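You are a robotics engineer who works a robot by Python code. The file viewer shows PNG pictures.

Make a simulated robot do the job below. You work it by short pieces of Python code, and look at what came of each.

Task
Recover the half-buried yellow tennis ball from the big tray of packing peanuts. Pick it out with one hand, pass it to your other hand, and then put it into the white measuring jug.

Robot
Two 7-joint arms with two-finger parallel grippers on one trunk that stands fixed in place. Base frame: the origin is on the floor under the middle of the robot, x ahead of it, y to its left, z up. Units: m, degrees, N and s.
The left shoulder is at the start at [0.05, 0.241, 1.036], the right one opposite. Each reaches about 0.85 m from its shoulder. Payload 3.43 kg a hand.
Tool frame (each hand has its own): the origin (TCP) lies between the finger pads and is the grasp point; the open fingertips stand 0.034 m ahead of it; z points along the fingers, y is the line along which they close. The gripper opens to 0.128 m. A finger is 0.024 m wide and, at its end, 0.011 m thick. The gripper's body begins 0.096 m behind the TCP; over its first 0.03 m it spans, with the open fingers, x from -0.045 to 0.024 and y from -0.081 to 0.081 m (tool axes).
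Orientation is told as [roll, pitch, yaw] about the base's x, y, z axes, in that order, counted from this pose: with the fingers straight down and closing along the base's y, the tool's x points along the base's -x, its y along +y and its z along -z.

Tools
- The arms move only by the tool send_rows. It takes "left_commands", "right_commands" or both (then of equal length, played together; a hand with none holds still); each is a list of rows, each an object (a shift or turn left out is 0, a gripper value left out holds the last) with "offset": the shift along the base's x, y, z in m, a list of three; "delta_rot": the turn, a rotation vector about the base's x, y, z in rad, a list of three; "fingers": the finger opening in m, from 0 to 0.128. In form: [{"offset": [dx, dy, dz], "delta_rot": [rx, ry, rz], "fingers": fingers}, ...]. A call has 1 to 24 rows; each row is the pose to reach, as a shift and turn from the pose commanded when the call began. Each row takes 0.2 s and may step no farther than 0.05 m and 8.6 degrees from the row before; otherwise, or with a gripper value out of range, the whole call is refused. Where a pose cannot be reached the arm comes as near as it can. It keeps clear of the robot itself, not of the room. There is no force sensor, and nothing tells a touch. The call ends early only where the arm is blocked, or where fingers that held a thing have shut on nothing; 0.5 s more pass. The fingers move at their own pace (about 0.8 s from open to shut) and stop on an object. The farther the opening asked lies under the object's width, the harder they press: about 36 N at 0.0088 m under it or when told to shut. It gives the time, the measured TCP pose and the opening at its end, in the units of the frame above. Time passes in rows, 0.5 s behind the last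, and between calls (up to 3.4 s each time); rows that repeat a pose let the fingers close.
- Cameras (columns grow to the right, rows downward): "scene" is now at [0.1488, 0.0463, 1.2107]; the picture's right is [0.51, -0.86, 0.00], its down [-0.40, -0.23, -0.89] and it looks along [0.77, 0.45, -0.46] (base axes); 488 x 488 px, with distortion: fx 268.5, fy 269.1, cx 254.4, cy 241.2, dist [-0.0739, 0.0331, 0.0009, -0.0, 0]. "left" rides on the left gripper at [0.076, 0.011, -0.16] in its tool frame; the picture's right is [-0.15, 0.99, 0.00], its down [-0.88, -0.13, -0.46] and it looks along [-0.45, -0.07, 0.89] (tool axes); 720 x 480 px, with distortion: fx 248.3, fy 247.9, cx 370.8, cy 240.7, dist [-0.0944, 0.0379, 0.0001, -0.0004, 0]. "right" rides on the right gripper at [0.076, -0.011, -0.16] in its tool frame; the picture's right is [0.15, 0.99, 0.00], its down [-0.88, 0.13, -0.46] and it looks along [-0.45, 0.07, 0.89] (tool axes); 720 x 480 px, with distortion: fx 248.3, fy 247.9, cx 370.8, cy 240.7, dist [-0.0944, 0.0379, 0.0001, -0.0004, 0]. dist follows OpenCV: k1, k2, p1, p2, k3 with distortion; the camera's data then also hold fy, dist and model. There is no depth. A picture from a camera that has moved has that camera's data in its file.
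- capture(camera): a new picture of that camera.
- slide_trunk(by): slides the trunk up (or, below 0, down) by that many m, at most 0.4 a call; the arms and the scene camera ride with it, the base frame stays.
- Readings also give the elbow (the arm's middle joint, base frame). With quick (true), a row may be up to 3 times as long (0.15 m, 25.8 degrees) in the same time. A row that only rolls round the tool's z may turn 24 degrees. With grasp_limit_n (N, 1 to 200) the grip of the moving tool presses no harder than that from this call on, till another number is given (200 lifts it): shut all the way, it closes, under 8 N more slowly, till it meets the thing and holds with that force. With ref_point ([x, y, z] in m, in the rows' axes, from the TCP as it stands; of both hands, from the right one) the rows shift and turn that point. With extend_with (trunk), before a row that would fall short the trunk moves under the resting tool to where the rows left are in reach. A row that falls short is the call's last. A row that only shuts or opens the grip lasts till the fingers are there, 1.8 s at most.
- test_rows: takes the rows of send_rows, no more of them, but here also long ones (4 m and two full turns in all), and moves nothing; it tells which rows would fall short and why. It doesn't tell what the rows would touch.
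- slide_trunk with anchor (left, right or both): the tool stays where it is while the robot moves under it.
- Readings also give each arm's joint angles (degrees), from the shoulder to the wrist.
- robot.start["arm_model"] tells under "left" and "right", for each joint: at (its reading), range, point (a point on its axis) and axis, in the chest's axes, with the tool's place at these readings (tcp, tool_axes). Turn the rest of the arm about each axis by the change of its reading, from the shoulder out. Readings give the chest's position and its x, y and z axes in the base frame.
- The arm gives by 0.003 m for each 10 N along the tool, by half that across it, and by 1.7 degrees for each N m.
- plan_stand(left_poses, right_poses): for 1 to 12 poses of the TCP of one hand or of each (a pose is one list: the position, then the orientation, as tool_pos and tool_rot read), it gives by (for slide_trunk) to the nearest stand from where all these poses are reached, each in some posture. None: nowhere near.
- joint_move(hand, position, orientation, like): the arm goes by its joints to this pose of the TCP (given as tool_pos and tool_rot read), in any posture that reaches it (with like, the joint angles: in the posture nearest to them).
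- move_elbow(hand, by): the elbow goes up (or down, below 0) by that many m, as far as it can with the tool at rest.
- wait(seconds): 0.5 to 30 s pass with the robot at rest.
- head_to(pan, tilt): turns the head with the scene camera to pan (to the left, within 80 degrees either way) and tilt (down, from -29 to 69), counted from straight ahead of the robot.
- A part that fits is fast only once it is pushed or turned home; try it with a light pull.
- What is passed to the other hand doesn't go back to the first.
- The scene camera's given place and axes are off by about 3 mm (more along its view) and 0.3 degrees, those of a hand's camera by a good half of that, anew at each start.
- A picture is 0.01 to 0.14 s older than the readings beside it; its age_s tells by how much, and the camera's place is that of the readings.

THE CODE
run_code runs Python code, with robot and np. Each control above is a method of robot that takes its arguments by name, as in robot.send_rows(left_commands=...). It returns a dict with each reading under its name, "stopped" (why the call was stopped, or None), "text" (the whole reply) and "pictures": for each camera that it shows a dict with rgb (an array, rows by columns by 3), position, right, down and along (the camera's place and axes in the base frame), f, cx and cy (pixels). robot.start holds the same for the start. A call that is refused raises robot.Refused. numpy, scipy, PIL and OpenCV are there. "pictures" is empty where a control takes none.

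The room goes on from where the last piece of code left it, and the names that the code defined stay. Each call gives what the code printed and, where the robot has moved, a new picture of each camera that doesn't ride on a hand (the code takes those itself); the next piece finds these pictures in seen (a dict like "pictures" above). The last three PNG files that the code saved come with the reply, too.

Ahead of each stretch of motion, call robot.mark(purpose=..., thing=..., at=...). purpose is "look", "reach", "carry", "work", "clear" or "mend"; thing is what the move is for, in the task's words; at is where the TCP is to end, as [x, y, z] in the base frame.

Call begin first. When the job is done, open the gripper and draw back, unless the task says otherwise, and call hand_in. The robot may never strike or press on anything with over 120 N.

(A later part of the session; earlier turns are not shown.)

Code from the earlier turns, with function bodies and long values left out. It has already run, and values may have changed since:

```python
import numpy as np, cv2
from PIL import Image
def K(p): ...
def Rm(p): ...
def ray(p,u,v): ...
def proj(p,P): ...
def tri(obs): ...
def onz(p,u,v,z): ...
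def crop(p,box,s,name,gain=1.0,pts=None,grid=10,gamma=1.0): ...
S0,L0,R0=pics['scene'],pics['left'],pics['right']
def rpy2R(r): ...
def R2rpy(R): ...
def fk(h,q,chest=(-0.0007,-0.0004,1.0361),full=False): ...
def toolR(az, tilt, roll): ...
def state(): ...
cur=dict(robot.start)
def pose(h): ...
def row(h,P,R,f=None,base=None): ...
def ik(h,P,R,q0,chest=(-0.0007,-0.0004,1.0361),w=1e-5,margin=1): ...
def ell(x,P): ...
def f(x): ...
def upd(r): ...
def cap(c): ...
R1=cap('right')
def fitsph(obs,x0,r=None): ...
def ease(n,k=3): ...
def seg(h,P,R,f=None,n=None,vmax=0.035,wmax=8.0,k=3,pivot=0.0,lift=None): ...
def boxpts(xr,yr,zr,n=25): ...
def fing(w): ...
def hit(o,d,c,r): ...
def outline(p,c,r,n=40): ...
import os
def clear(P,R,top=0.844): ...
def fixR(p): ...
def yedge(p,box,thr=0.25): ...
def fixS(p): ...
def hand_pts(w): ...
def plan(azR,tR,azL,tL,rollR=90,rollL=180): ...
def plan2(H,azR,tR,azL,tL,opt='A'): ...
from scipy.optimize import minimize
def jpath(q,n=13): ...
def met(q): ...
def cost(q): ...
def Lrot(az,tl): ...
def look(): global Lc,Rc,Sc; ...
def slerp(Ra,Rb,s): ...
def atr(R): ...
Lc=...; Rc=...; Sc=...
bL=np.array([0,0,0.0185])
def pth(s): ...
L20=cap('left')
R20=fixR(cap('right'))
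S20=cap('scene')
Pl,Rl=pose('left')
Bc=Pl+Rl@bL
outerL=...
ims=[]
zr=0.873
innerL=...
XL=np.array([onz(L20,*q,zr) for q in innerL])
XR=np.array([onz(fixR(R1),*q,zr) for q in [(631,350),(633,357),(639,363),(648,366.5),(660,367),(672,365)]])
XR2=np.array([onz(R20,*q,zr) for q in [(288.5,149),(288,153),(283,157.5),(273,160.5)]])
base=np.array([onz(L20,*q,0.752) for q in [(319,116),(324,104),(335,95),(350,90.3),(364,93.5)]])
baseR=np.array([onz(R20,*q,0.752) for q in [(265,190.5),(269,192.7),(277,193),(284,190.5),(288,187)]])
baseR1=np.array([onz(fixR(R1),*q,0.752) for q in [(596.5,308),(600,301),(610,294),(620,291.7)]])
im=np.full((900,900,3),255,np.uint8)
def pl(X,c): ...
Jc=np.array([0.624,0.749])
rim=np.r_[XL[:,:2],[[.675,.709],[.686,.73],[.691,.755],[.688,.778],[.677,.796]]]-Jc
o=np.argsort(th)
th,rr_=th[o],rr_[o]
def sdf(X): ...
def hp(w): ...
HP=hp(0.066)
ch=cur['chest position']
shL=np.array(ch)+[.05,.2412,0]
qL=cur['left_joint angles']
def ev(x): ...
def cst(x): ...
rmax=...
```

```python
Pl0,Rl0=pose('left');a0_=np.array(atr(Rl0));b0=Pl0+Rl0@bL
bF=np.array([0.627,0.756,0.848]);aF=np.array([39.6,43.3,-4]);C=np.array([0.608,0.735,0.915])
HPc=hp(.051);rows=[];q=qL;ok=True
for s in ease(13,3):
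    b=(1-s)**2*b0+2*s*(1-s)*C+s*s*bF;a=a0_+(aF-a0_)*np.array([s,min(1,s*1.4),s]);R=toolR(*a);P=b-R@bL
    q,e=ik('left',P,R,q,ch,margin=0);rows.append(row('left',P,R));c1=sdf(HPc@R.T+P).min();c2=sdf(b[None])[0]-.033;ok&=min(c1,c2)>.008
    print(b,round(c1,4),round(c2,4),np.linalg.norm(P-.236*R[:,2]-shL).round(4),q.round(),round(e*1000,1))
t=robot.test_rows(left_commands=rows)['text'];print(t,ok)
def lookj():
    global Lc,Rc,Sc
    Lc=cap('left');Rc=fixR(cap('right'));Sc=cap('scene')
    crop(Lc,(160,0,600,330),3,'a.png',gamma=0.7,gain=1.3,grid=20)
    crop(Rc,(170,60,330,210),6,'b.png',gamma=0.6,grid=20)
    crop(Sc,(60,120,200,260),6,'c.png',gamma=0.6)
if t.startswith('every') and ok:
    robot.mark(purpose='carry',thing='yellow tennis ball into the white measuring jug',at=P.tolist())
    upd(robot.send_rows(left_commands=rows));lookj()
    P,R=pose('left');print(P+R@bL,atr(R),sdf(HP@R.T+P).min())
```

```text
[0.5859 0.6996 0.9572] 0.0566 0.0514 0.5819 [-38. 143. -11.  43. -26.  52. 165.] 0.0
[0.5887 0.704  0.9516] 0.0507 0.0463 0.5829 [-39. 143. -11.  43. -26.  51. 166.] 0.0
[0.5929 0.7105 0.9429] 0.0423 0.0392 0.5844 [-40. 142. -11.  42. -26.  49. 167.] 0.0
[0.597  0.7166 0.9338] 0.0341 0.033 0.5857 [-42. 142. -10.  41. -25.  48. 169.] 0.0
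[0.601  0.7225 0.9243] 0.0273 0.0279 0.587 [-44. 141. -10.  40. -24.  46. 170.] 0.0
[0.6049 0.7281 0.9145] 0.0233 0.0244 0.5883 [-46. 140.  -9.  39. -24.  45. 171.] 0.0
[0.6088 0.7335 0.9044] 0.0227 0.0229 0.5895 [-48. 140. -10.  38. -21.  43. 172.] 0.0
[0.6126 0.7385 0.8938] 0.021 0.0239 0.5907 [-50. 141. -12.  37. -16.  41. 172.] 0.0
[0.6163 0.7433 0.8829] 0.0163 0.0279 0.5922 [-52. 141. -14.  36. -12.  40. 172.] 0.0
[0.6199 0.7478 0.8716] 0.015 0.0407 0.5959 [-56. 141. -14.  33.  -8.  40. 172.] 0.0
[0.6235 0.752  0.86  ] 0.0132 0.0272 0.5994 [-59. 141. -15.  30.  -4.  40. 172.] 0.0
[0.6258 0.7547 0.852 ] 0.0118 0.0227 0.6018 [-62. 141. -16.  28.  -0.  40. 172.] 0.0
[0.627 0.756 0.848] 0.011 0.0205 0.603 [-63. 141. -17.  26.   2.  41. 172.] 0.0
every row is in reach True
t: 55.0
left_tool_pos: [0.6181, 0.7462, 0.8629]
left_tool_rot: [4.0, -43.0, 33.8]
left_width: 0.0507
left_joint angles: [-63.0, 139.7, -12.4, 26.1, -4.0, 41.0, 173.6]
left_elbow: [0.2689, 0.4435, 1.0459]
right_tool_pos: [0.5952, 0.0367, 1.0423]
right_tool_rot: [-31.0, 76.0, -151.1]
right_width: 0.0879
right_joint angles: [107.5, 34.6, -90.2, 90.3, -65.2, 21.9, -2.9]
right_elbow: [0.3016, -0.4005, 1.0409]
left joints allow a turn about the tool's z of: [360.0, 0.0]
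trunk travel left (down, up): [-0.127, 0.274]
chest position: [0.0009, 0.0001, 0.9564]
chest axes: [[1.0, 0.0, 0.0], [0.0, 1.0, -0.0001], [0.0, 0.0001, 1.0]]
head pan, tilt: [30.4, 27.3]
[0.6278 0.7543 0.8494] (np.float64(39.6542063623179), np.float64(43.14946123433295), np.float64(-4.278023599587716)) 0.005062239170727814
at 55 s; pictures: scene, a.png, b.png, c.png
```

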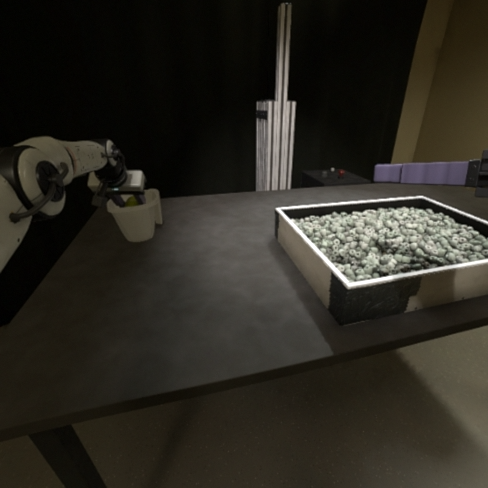

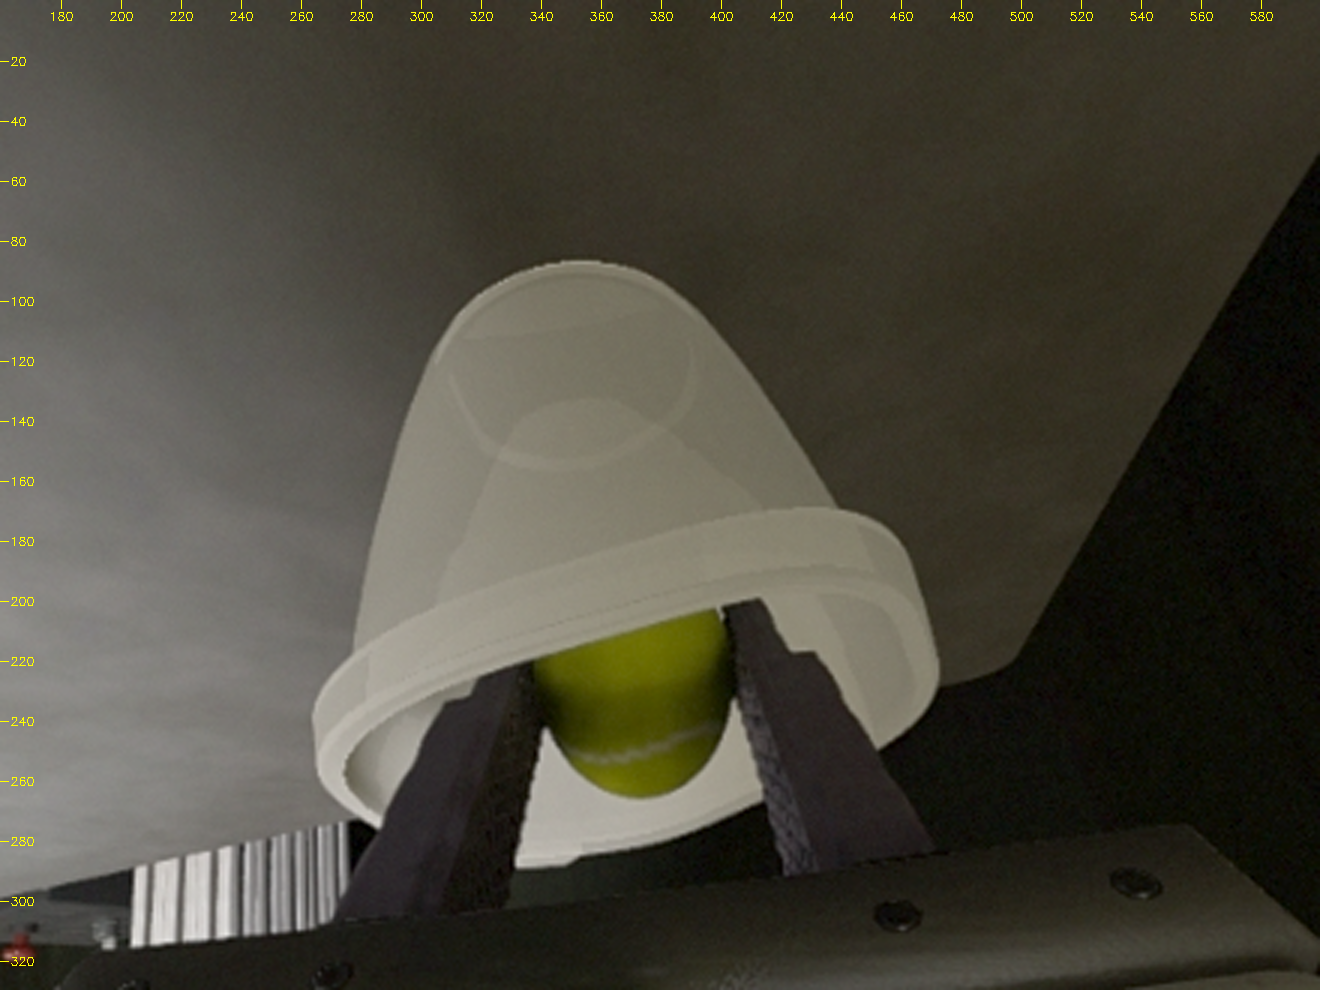

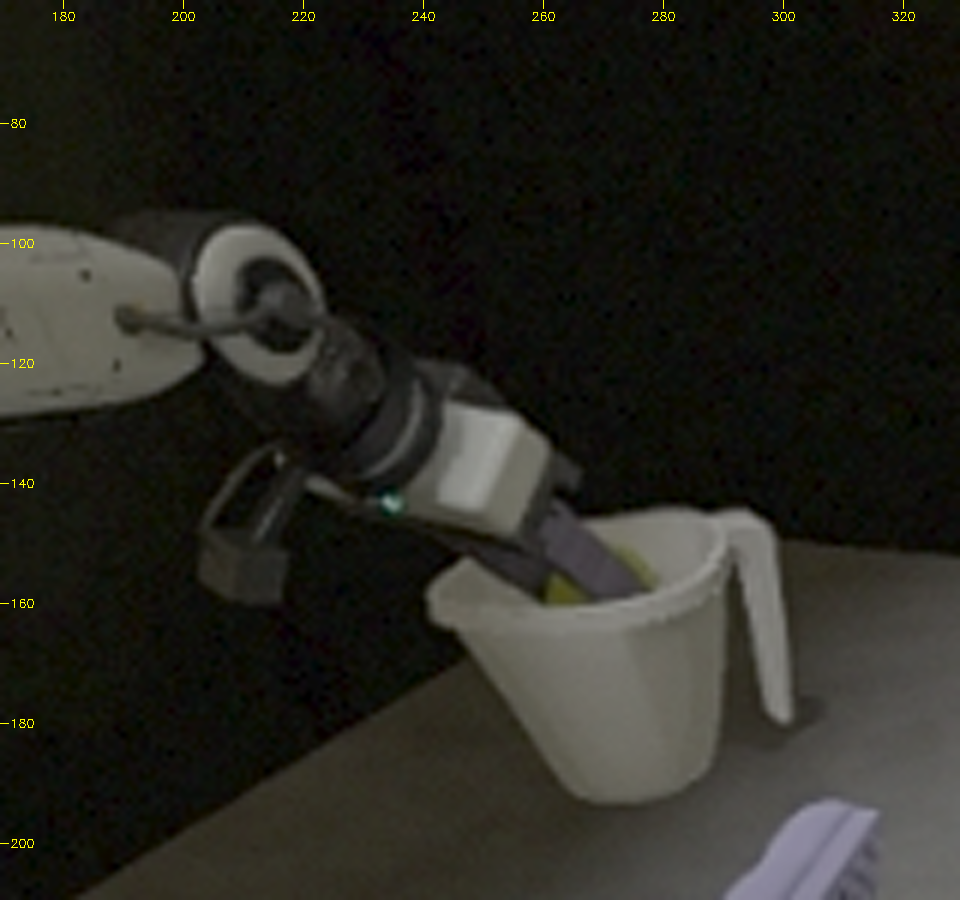

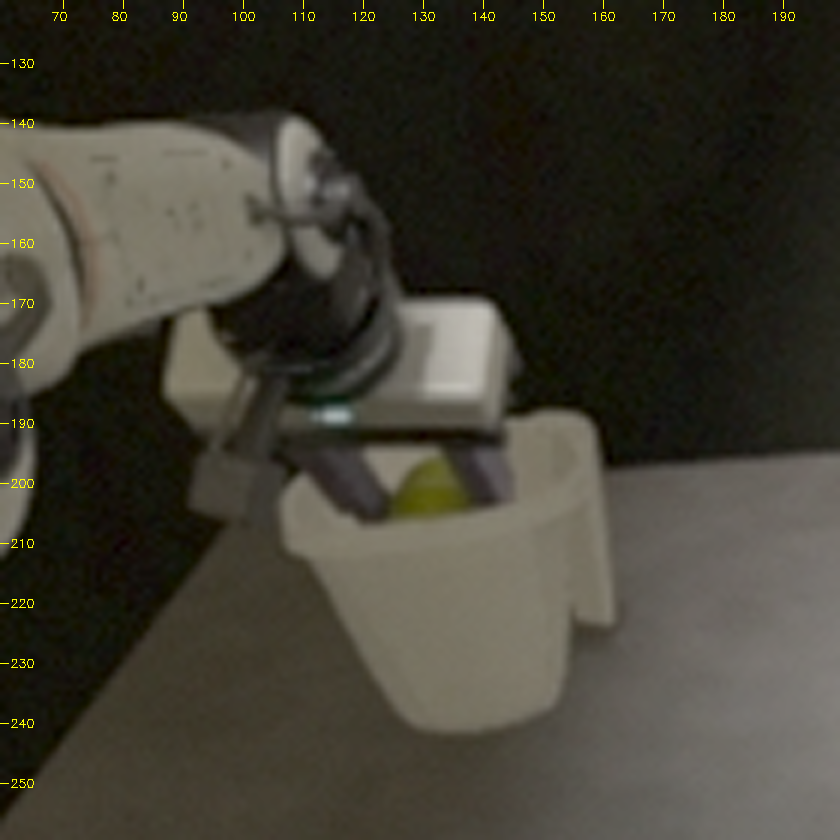

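```python
robot.mark(purpose='clear',thing='yellow tennis ball',at=cur['left_tool_pos'])
upd(robot.send_rows(left_commands=[{'fingers':0.067}]));lookj()
```

```text
t: 55.5
left_tool_pos: [0.6182, 0.7462, 0.8631]
left_tool_rot: [4.0, -43.2, 33.8]
left_width: 0.0667
left_joint angles: [-63.0, 139.7, -12.4, 26.1, -4.0, 41.0, 173.6]
left_elbow: [0.2671, 0.4456, 1.0424]
right_tool_pos: [0.5952, 0.0366, 1.0422]
right_tool_rot: [-31.0, 76.0, -151.1]
right_width: 0.0879
right_joint angles: [107.5, 34.6, -90.2, 90.3, -65.2, 21.9, -2.9]
right_elbow: [0.3016, -0.4005, 1.0409]
left joints allow a turn about the tool's z of: [360.0, 0.0]
trunk travel left (down, up): [-0.127, 0.274]
chest position: [0.0009, 0.0001, 0.9565]
chest axes: [[1.0, 0.0, 0.0], [0.0, 1.0, 0.0], [0.0, 0.0, 1.0]]
head pan, tilt: [30.4, 27.3]
at 56 s; pictures: scene, a.png, b.png, c.png
```

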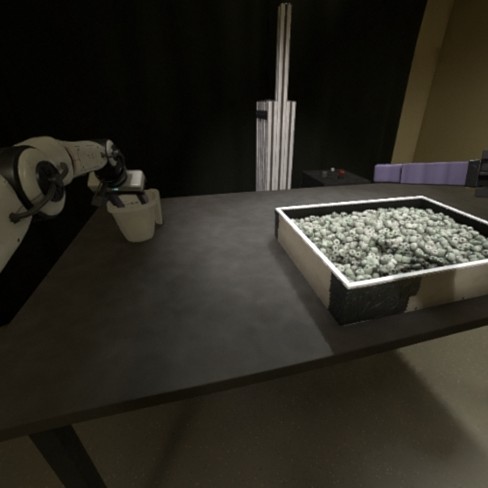

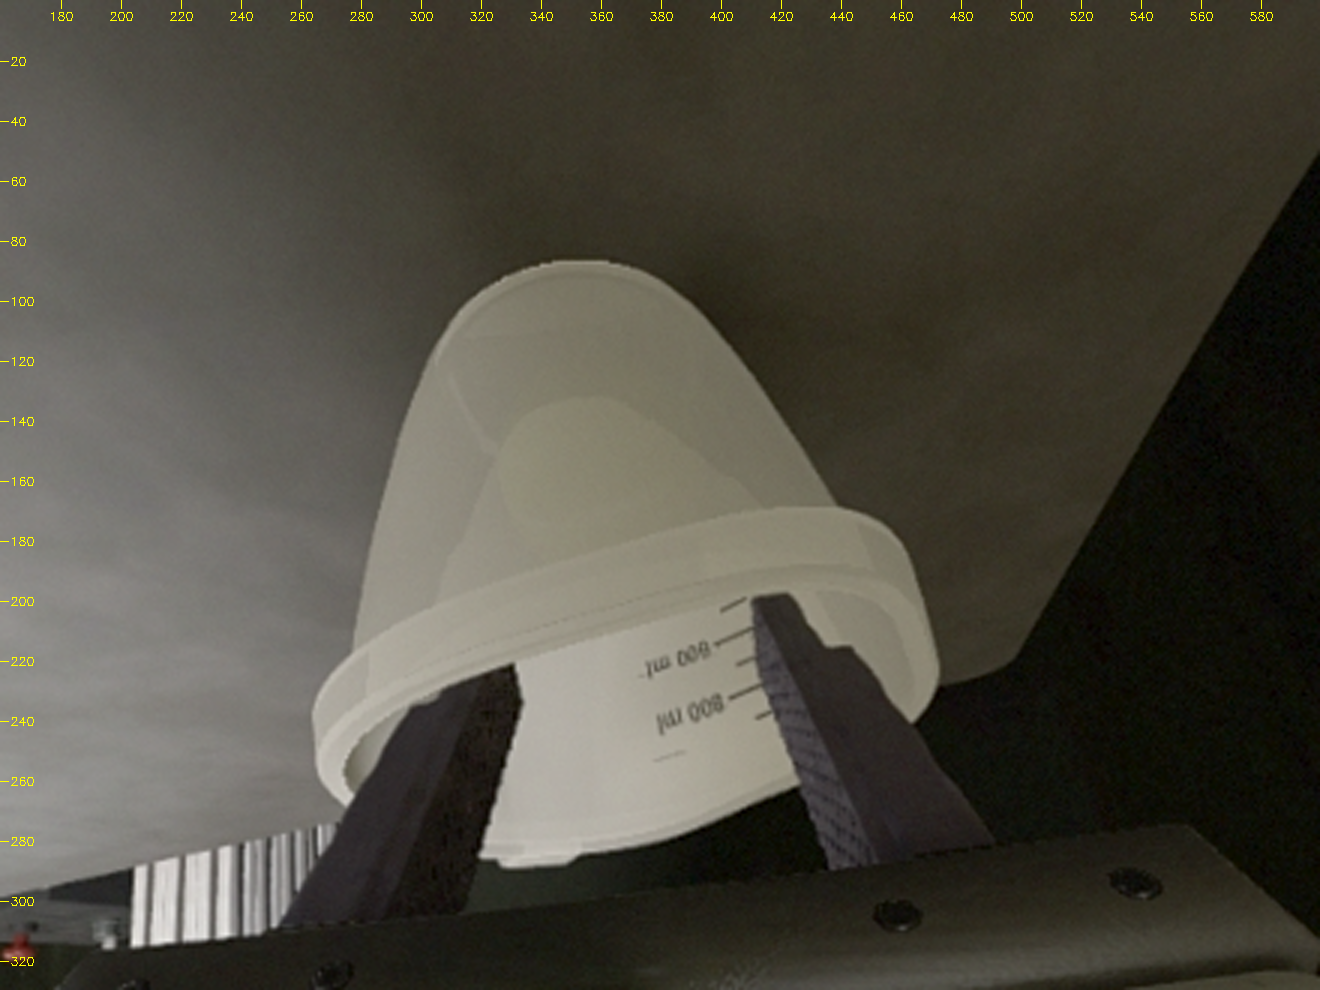

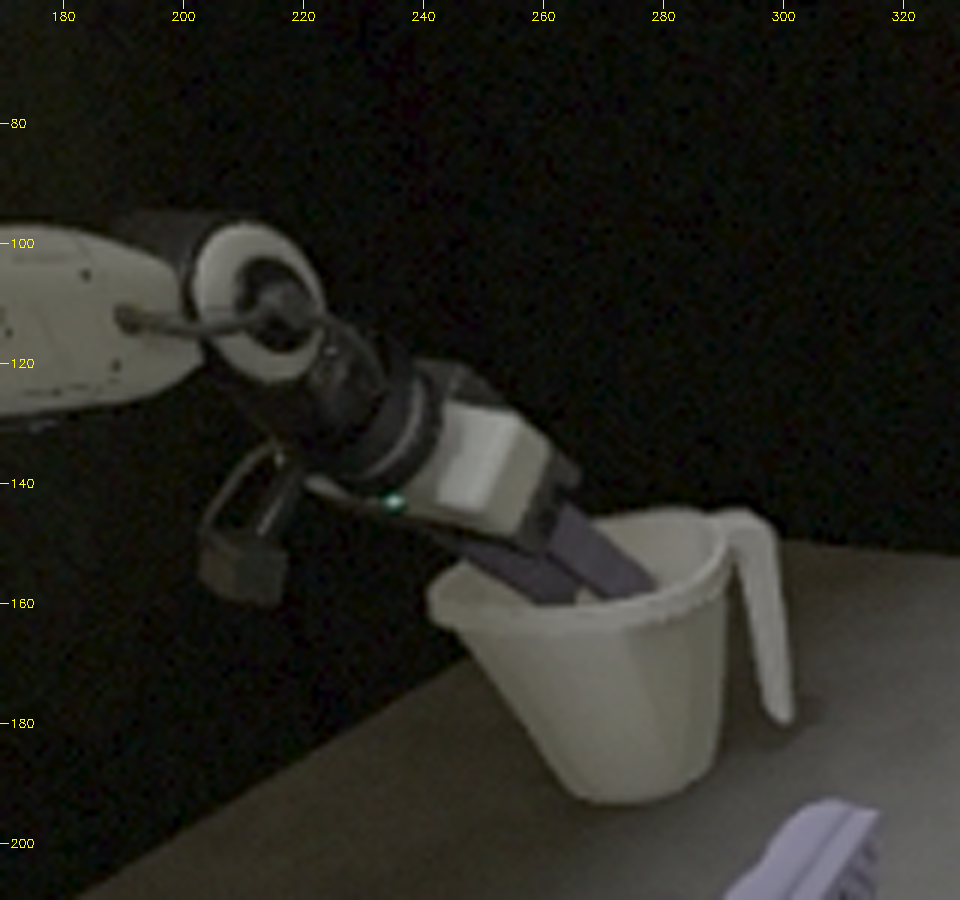

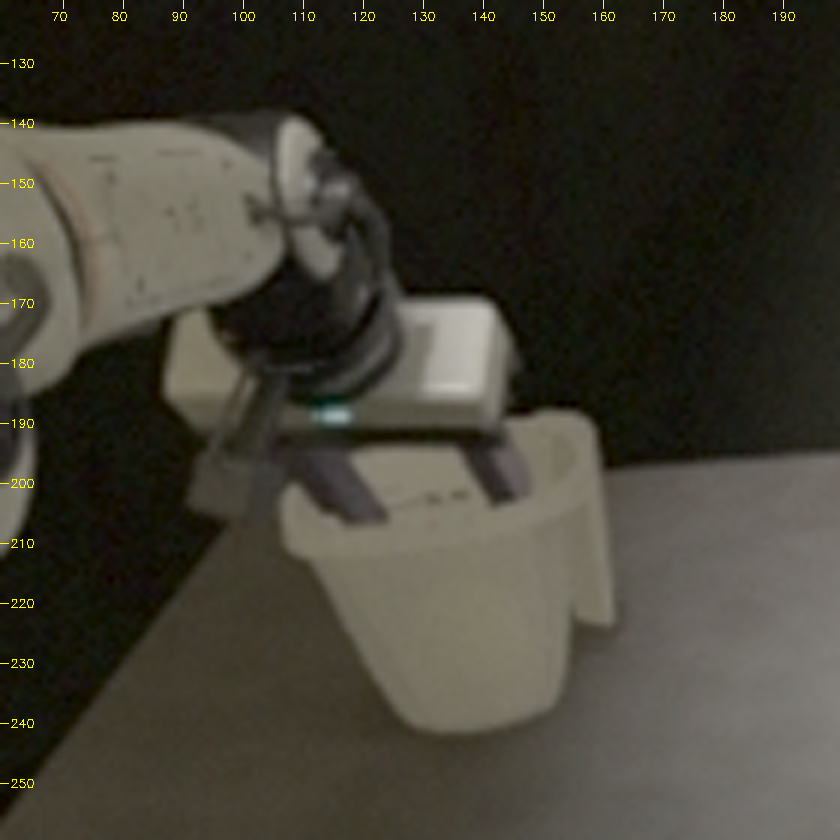

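```python
Pl0,Rl0=pose('left');a0_=np.array(atr(Rl0));b0=Pl0+Rl0@bL
bF=np.array([0.562,0.683,1.02]);aF=np.array([40,38,-27]);C=np.array([0.602,0.733,0.935])
rows=[];q=cur['left_joint angles'];ok=True
for s in ease(11,3):
    b=(1-s)**2*b0+2*s*(1-s)*C+s*s*bF;a=a0_+(aF-a0_)*np.array([s,s,min(1,1.3*s)]);R=toolR(*a);P=b-R@bL
    w=0.128 if b[2]>0.96 else None
    q,e=ik('left',P,R,q,ch,margin=0);rows.append(row('left',P,R,w));c1=sdf(hp(w or .067)@R.T+P).min();ok&=c1>.004
    print(b,round(c1,4),np.linalg.norm(P-.236*R[:,2]-shL).round(4),q.round(),round(e*1000,1))
t=robot.test_rows(left_commands=rows)['text'];print(t,ok)
if t.startswith('every') and ok:
    robot.mark(purpose='clear',thing='white measuring jug',at=P.tolist())
    upd(robot.send_rows(left_commands=rows))
    Lc=cap('left');Rc=cap('right');Sc=cap('scene')
    crop(Lc,(160,0,600,330),3,'a.png',gamma=0.7,gain=1.3,grid=20)
    crop(Rc,(0,0,720,480),2,'b.png',gamma=0.7,grid=50)
    crop(Sc,(0,0,488,488),2,'c.png',gamma=0.7,grid=50)
```

```text
[0.626  0.7527 0.856 ] 0.0062 0.6017 [-61. 141. -16.  28.  -2.  41. 172.] 0.0
[0.622  0.7492 0.8686] 0.0087 0.5998 [-58. 141. -17.  30.  -3.  42. 170.] 0.0
[0.6157 0.7434 0.8876] 0.0143 0.5971 [-54. 142. -18.  32.  -4.  43. 168.] 0.0
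[0.6091 0.7369 0.9065] 0.0196 0.5945 [-51. 143. -19.  34.  -6.  45. 165.] 0.0
[0.6021 0.7297 0.9254] 0.0271 0.592 [-47. 144. -20.  36.  -7.  46. 163.] 0.0
[0.5948 0.7218 0.9444] 0.0422 0.5896 [-44. 145. -21.  38.  -8.  48. 160.] 0.0
[0.5871 0.7131 0.9633] 0.0575 0.5874 [-40. 146. -22.  40. -10.  50. 158.] 0.0
[0.5791 0.7038 0.9822] 0.0778 0.5854 [-37. 147. -21.  41. -13.  53. 156.] 0.0
[0.5707 0.6938 1.0011] 0.1002 0.5836 [-34. 147. -18.  42. -19.  56. 159.] 0.0
[0.5649 0.6867 1.0137] 0.1155 0.5826 [-31. 147. -16.  43. -22.  58. 160.] 0.0
[0.562 0.683 1.02 ] 0.1232 0.5822 [-30. 147. -15.  43. -24.  59. 161.] 0.0
every row is in reach True
t: 58.5
left_tool_pos: [0.5523, 0.6776, 1.0338]
left_tool_rot: [19.7, -33.2, 7.2]
left_width: 0.128
left_joint angles: [-30.8, 146.8, -14.4, 42.6, -24.4, 58.9, 161.0]
left_elbow: [0.1966, 0.416, 1.1654]
right_tool_pos: [0.5951, 0.0368, 1.0423]
right_tool_rot: [-31.0, 76.0, -151.1]
right_width: 0.0879
right_joint angles: [107.5, 34.6, -90.2, 90.3, -65.3, 21.9, -2.9]
right_elbow: [0.3016, -0.4005, 1.0409]
left joints allow a turn about the tool's z of: [340.0, -10.0]
trunk travel left (down, up): [-0.127, 0.274]
chest position: [0.0009, 0.0001, 0.9568]
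chest axes: [[1.0, 0.0, 0.0], [0.0, 1.0, 0.0], [0.0, 0.0, 1.0]]
head pan, tilt: [30.4, 27.3]
at 58 s; pictures: scene, a.png, b.png, c.png
```

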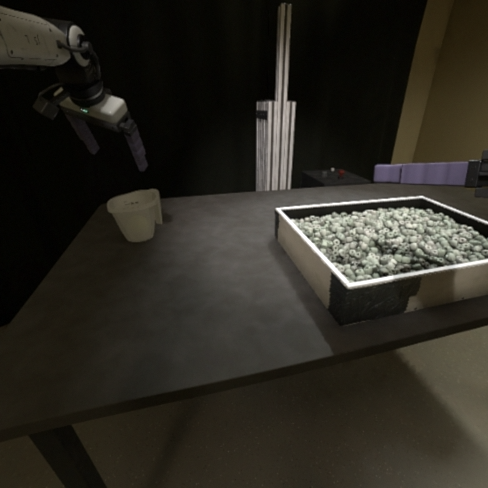

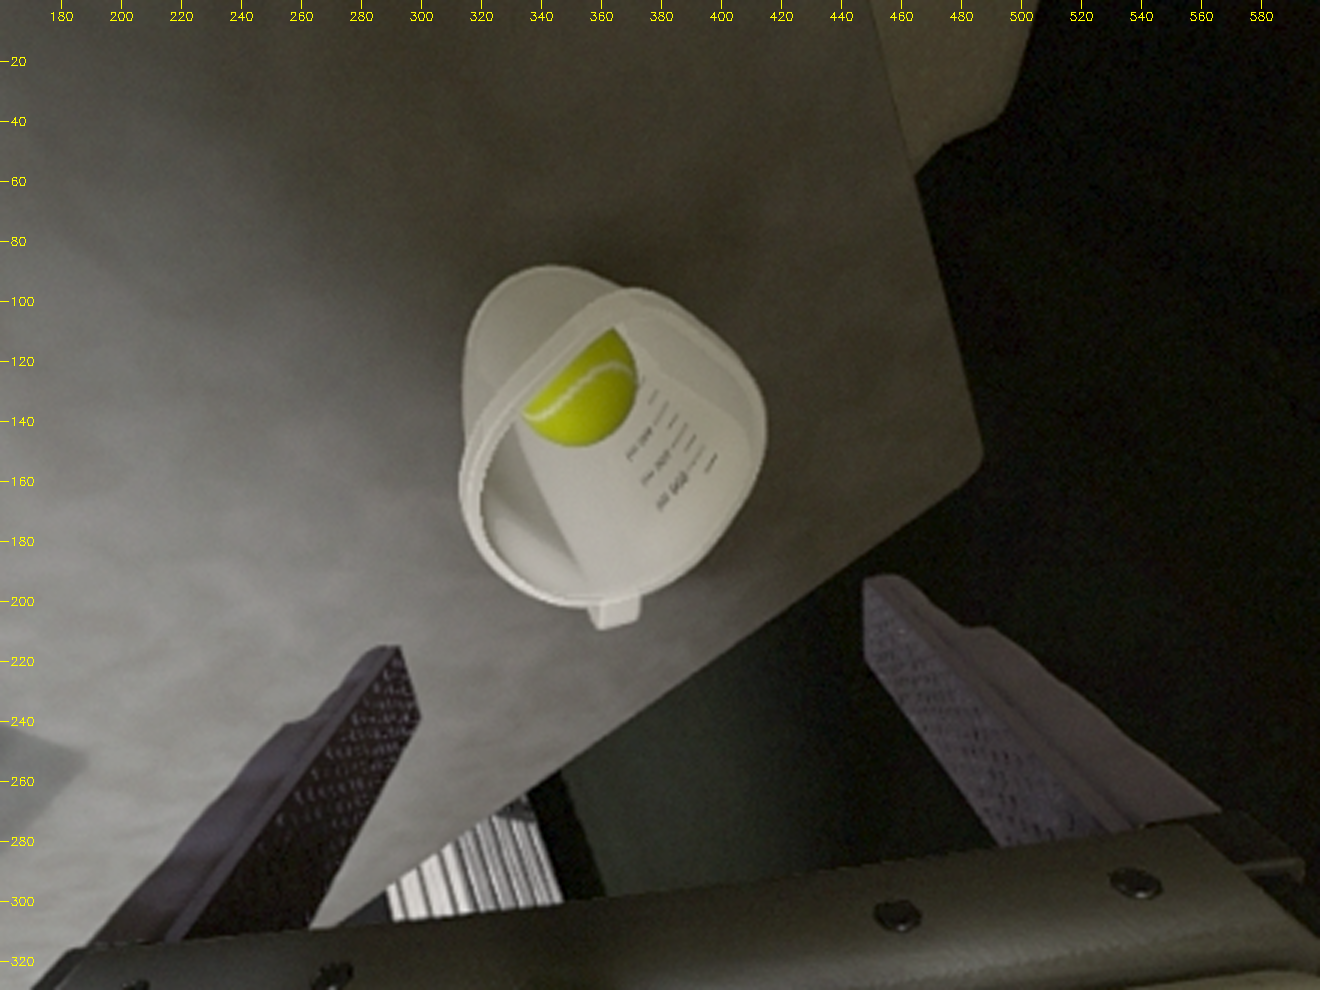

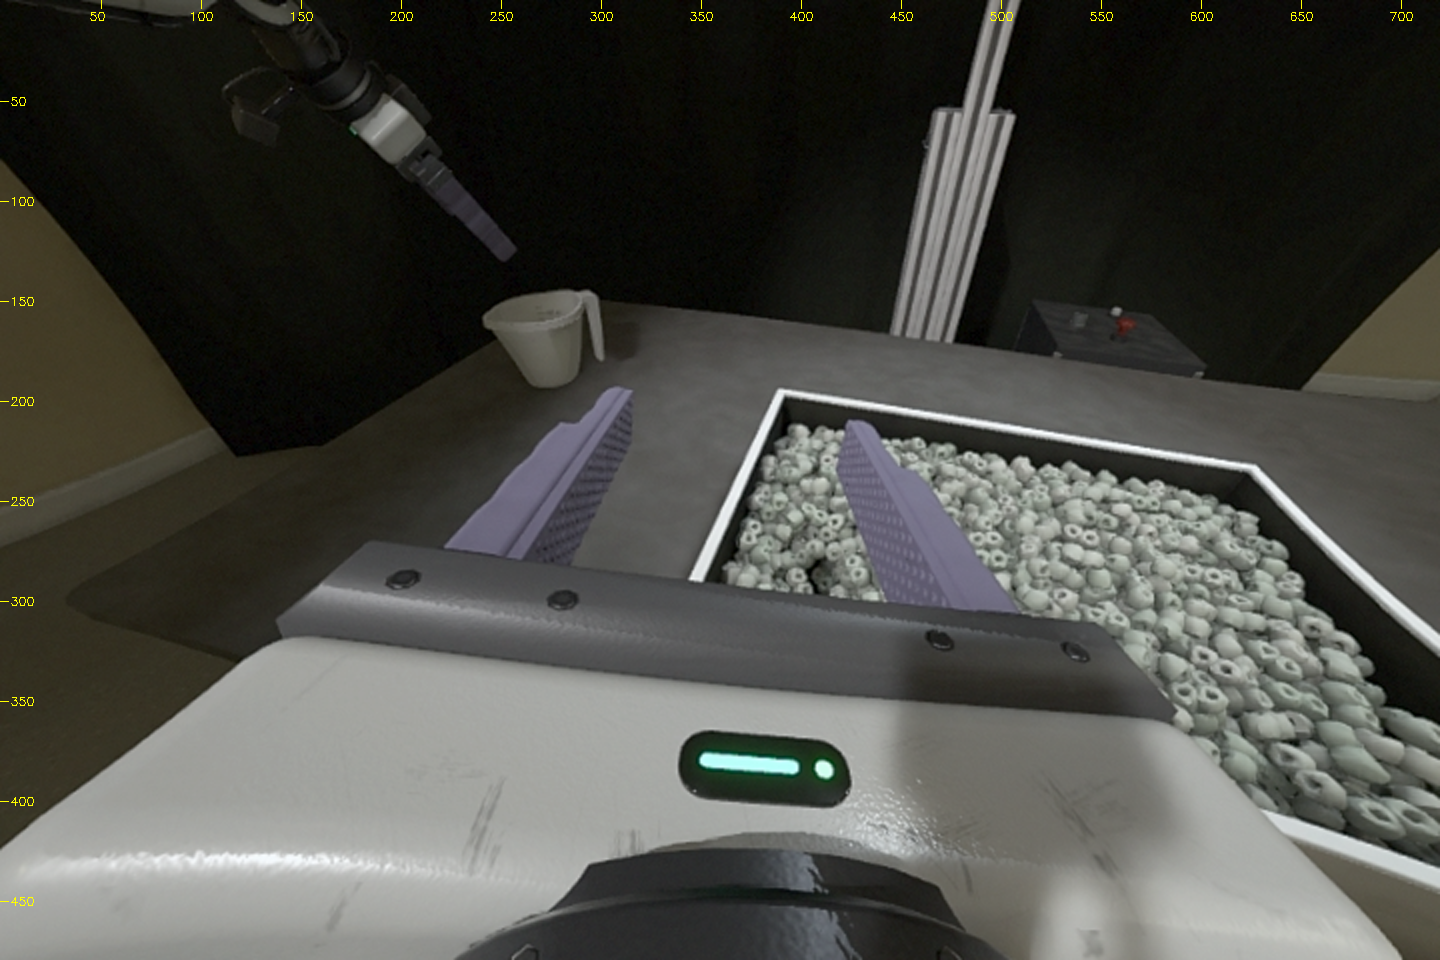

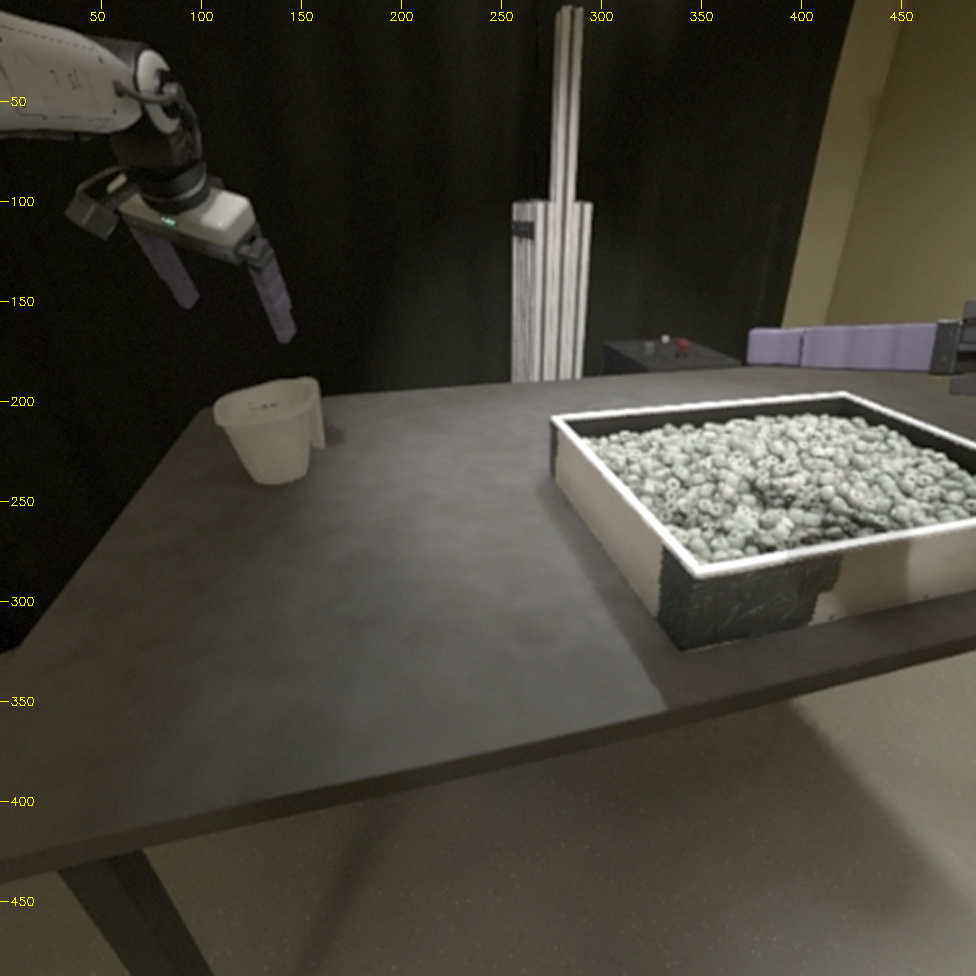

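Request:
hand_in()

```text
Handed in.
```

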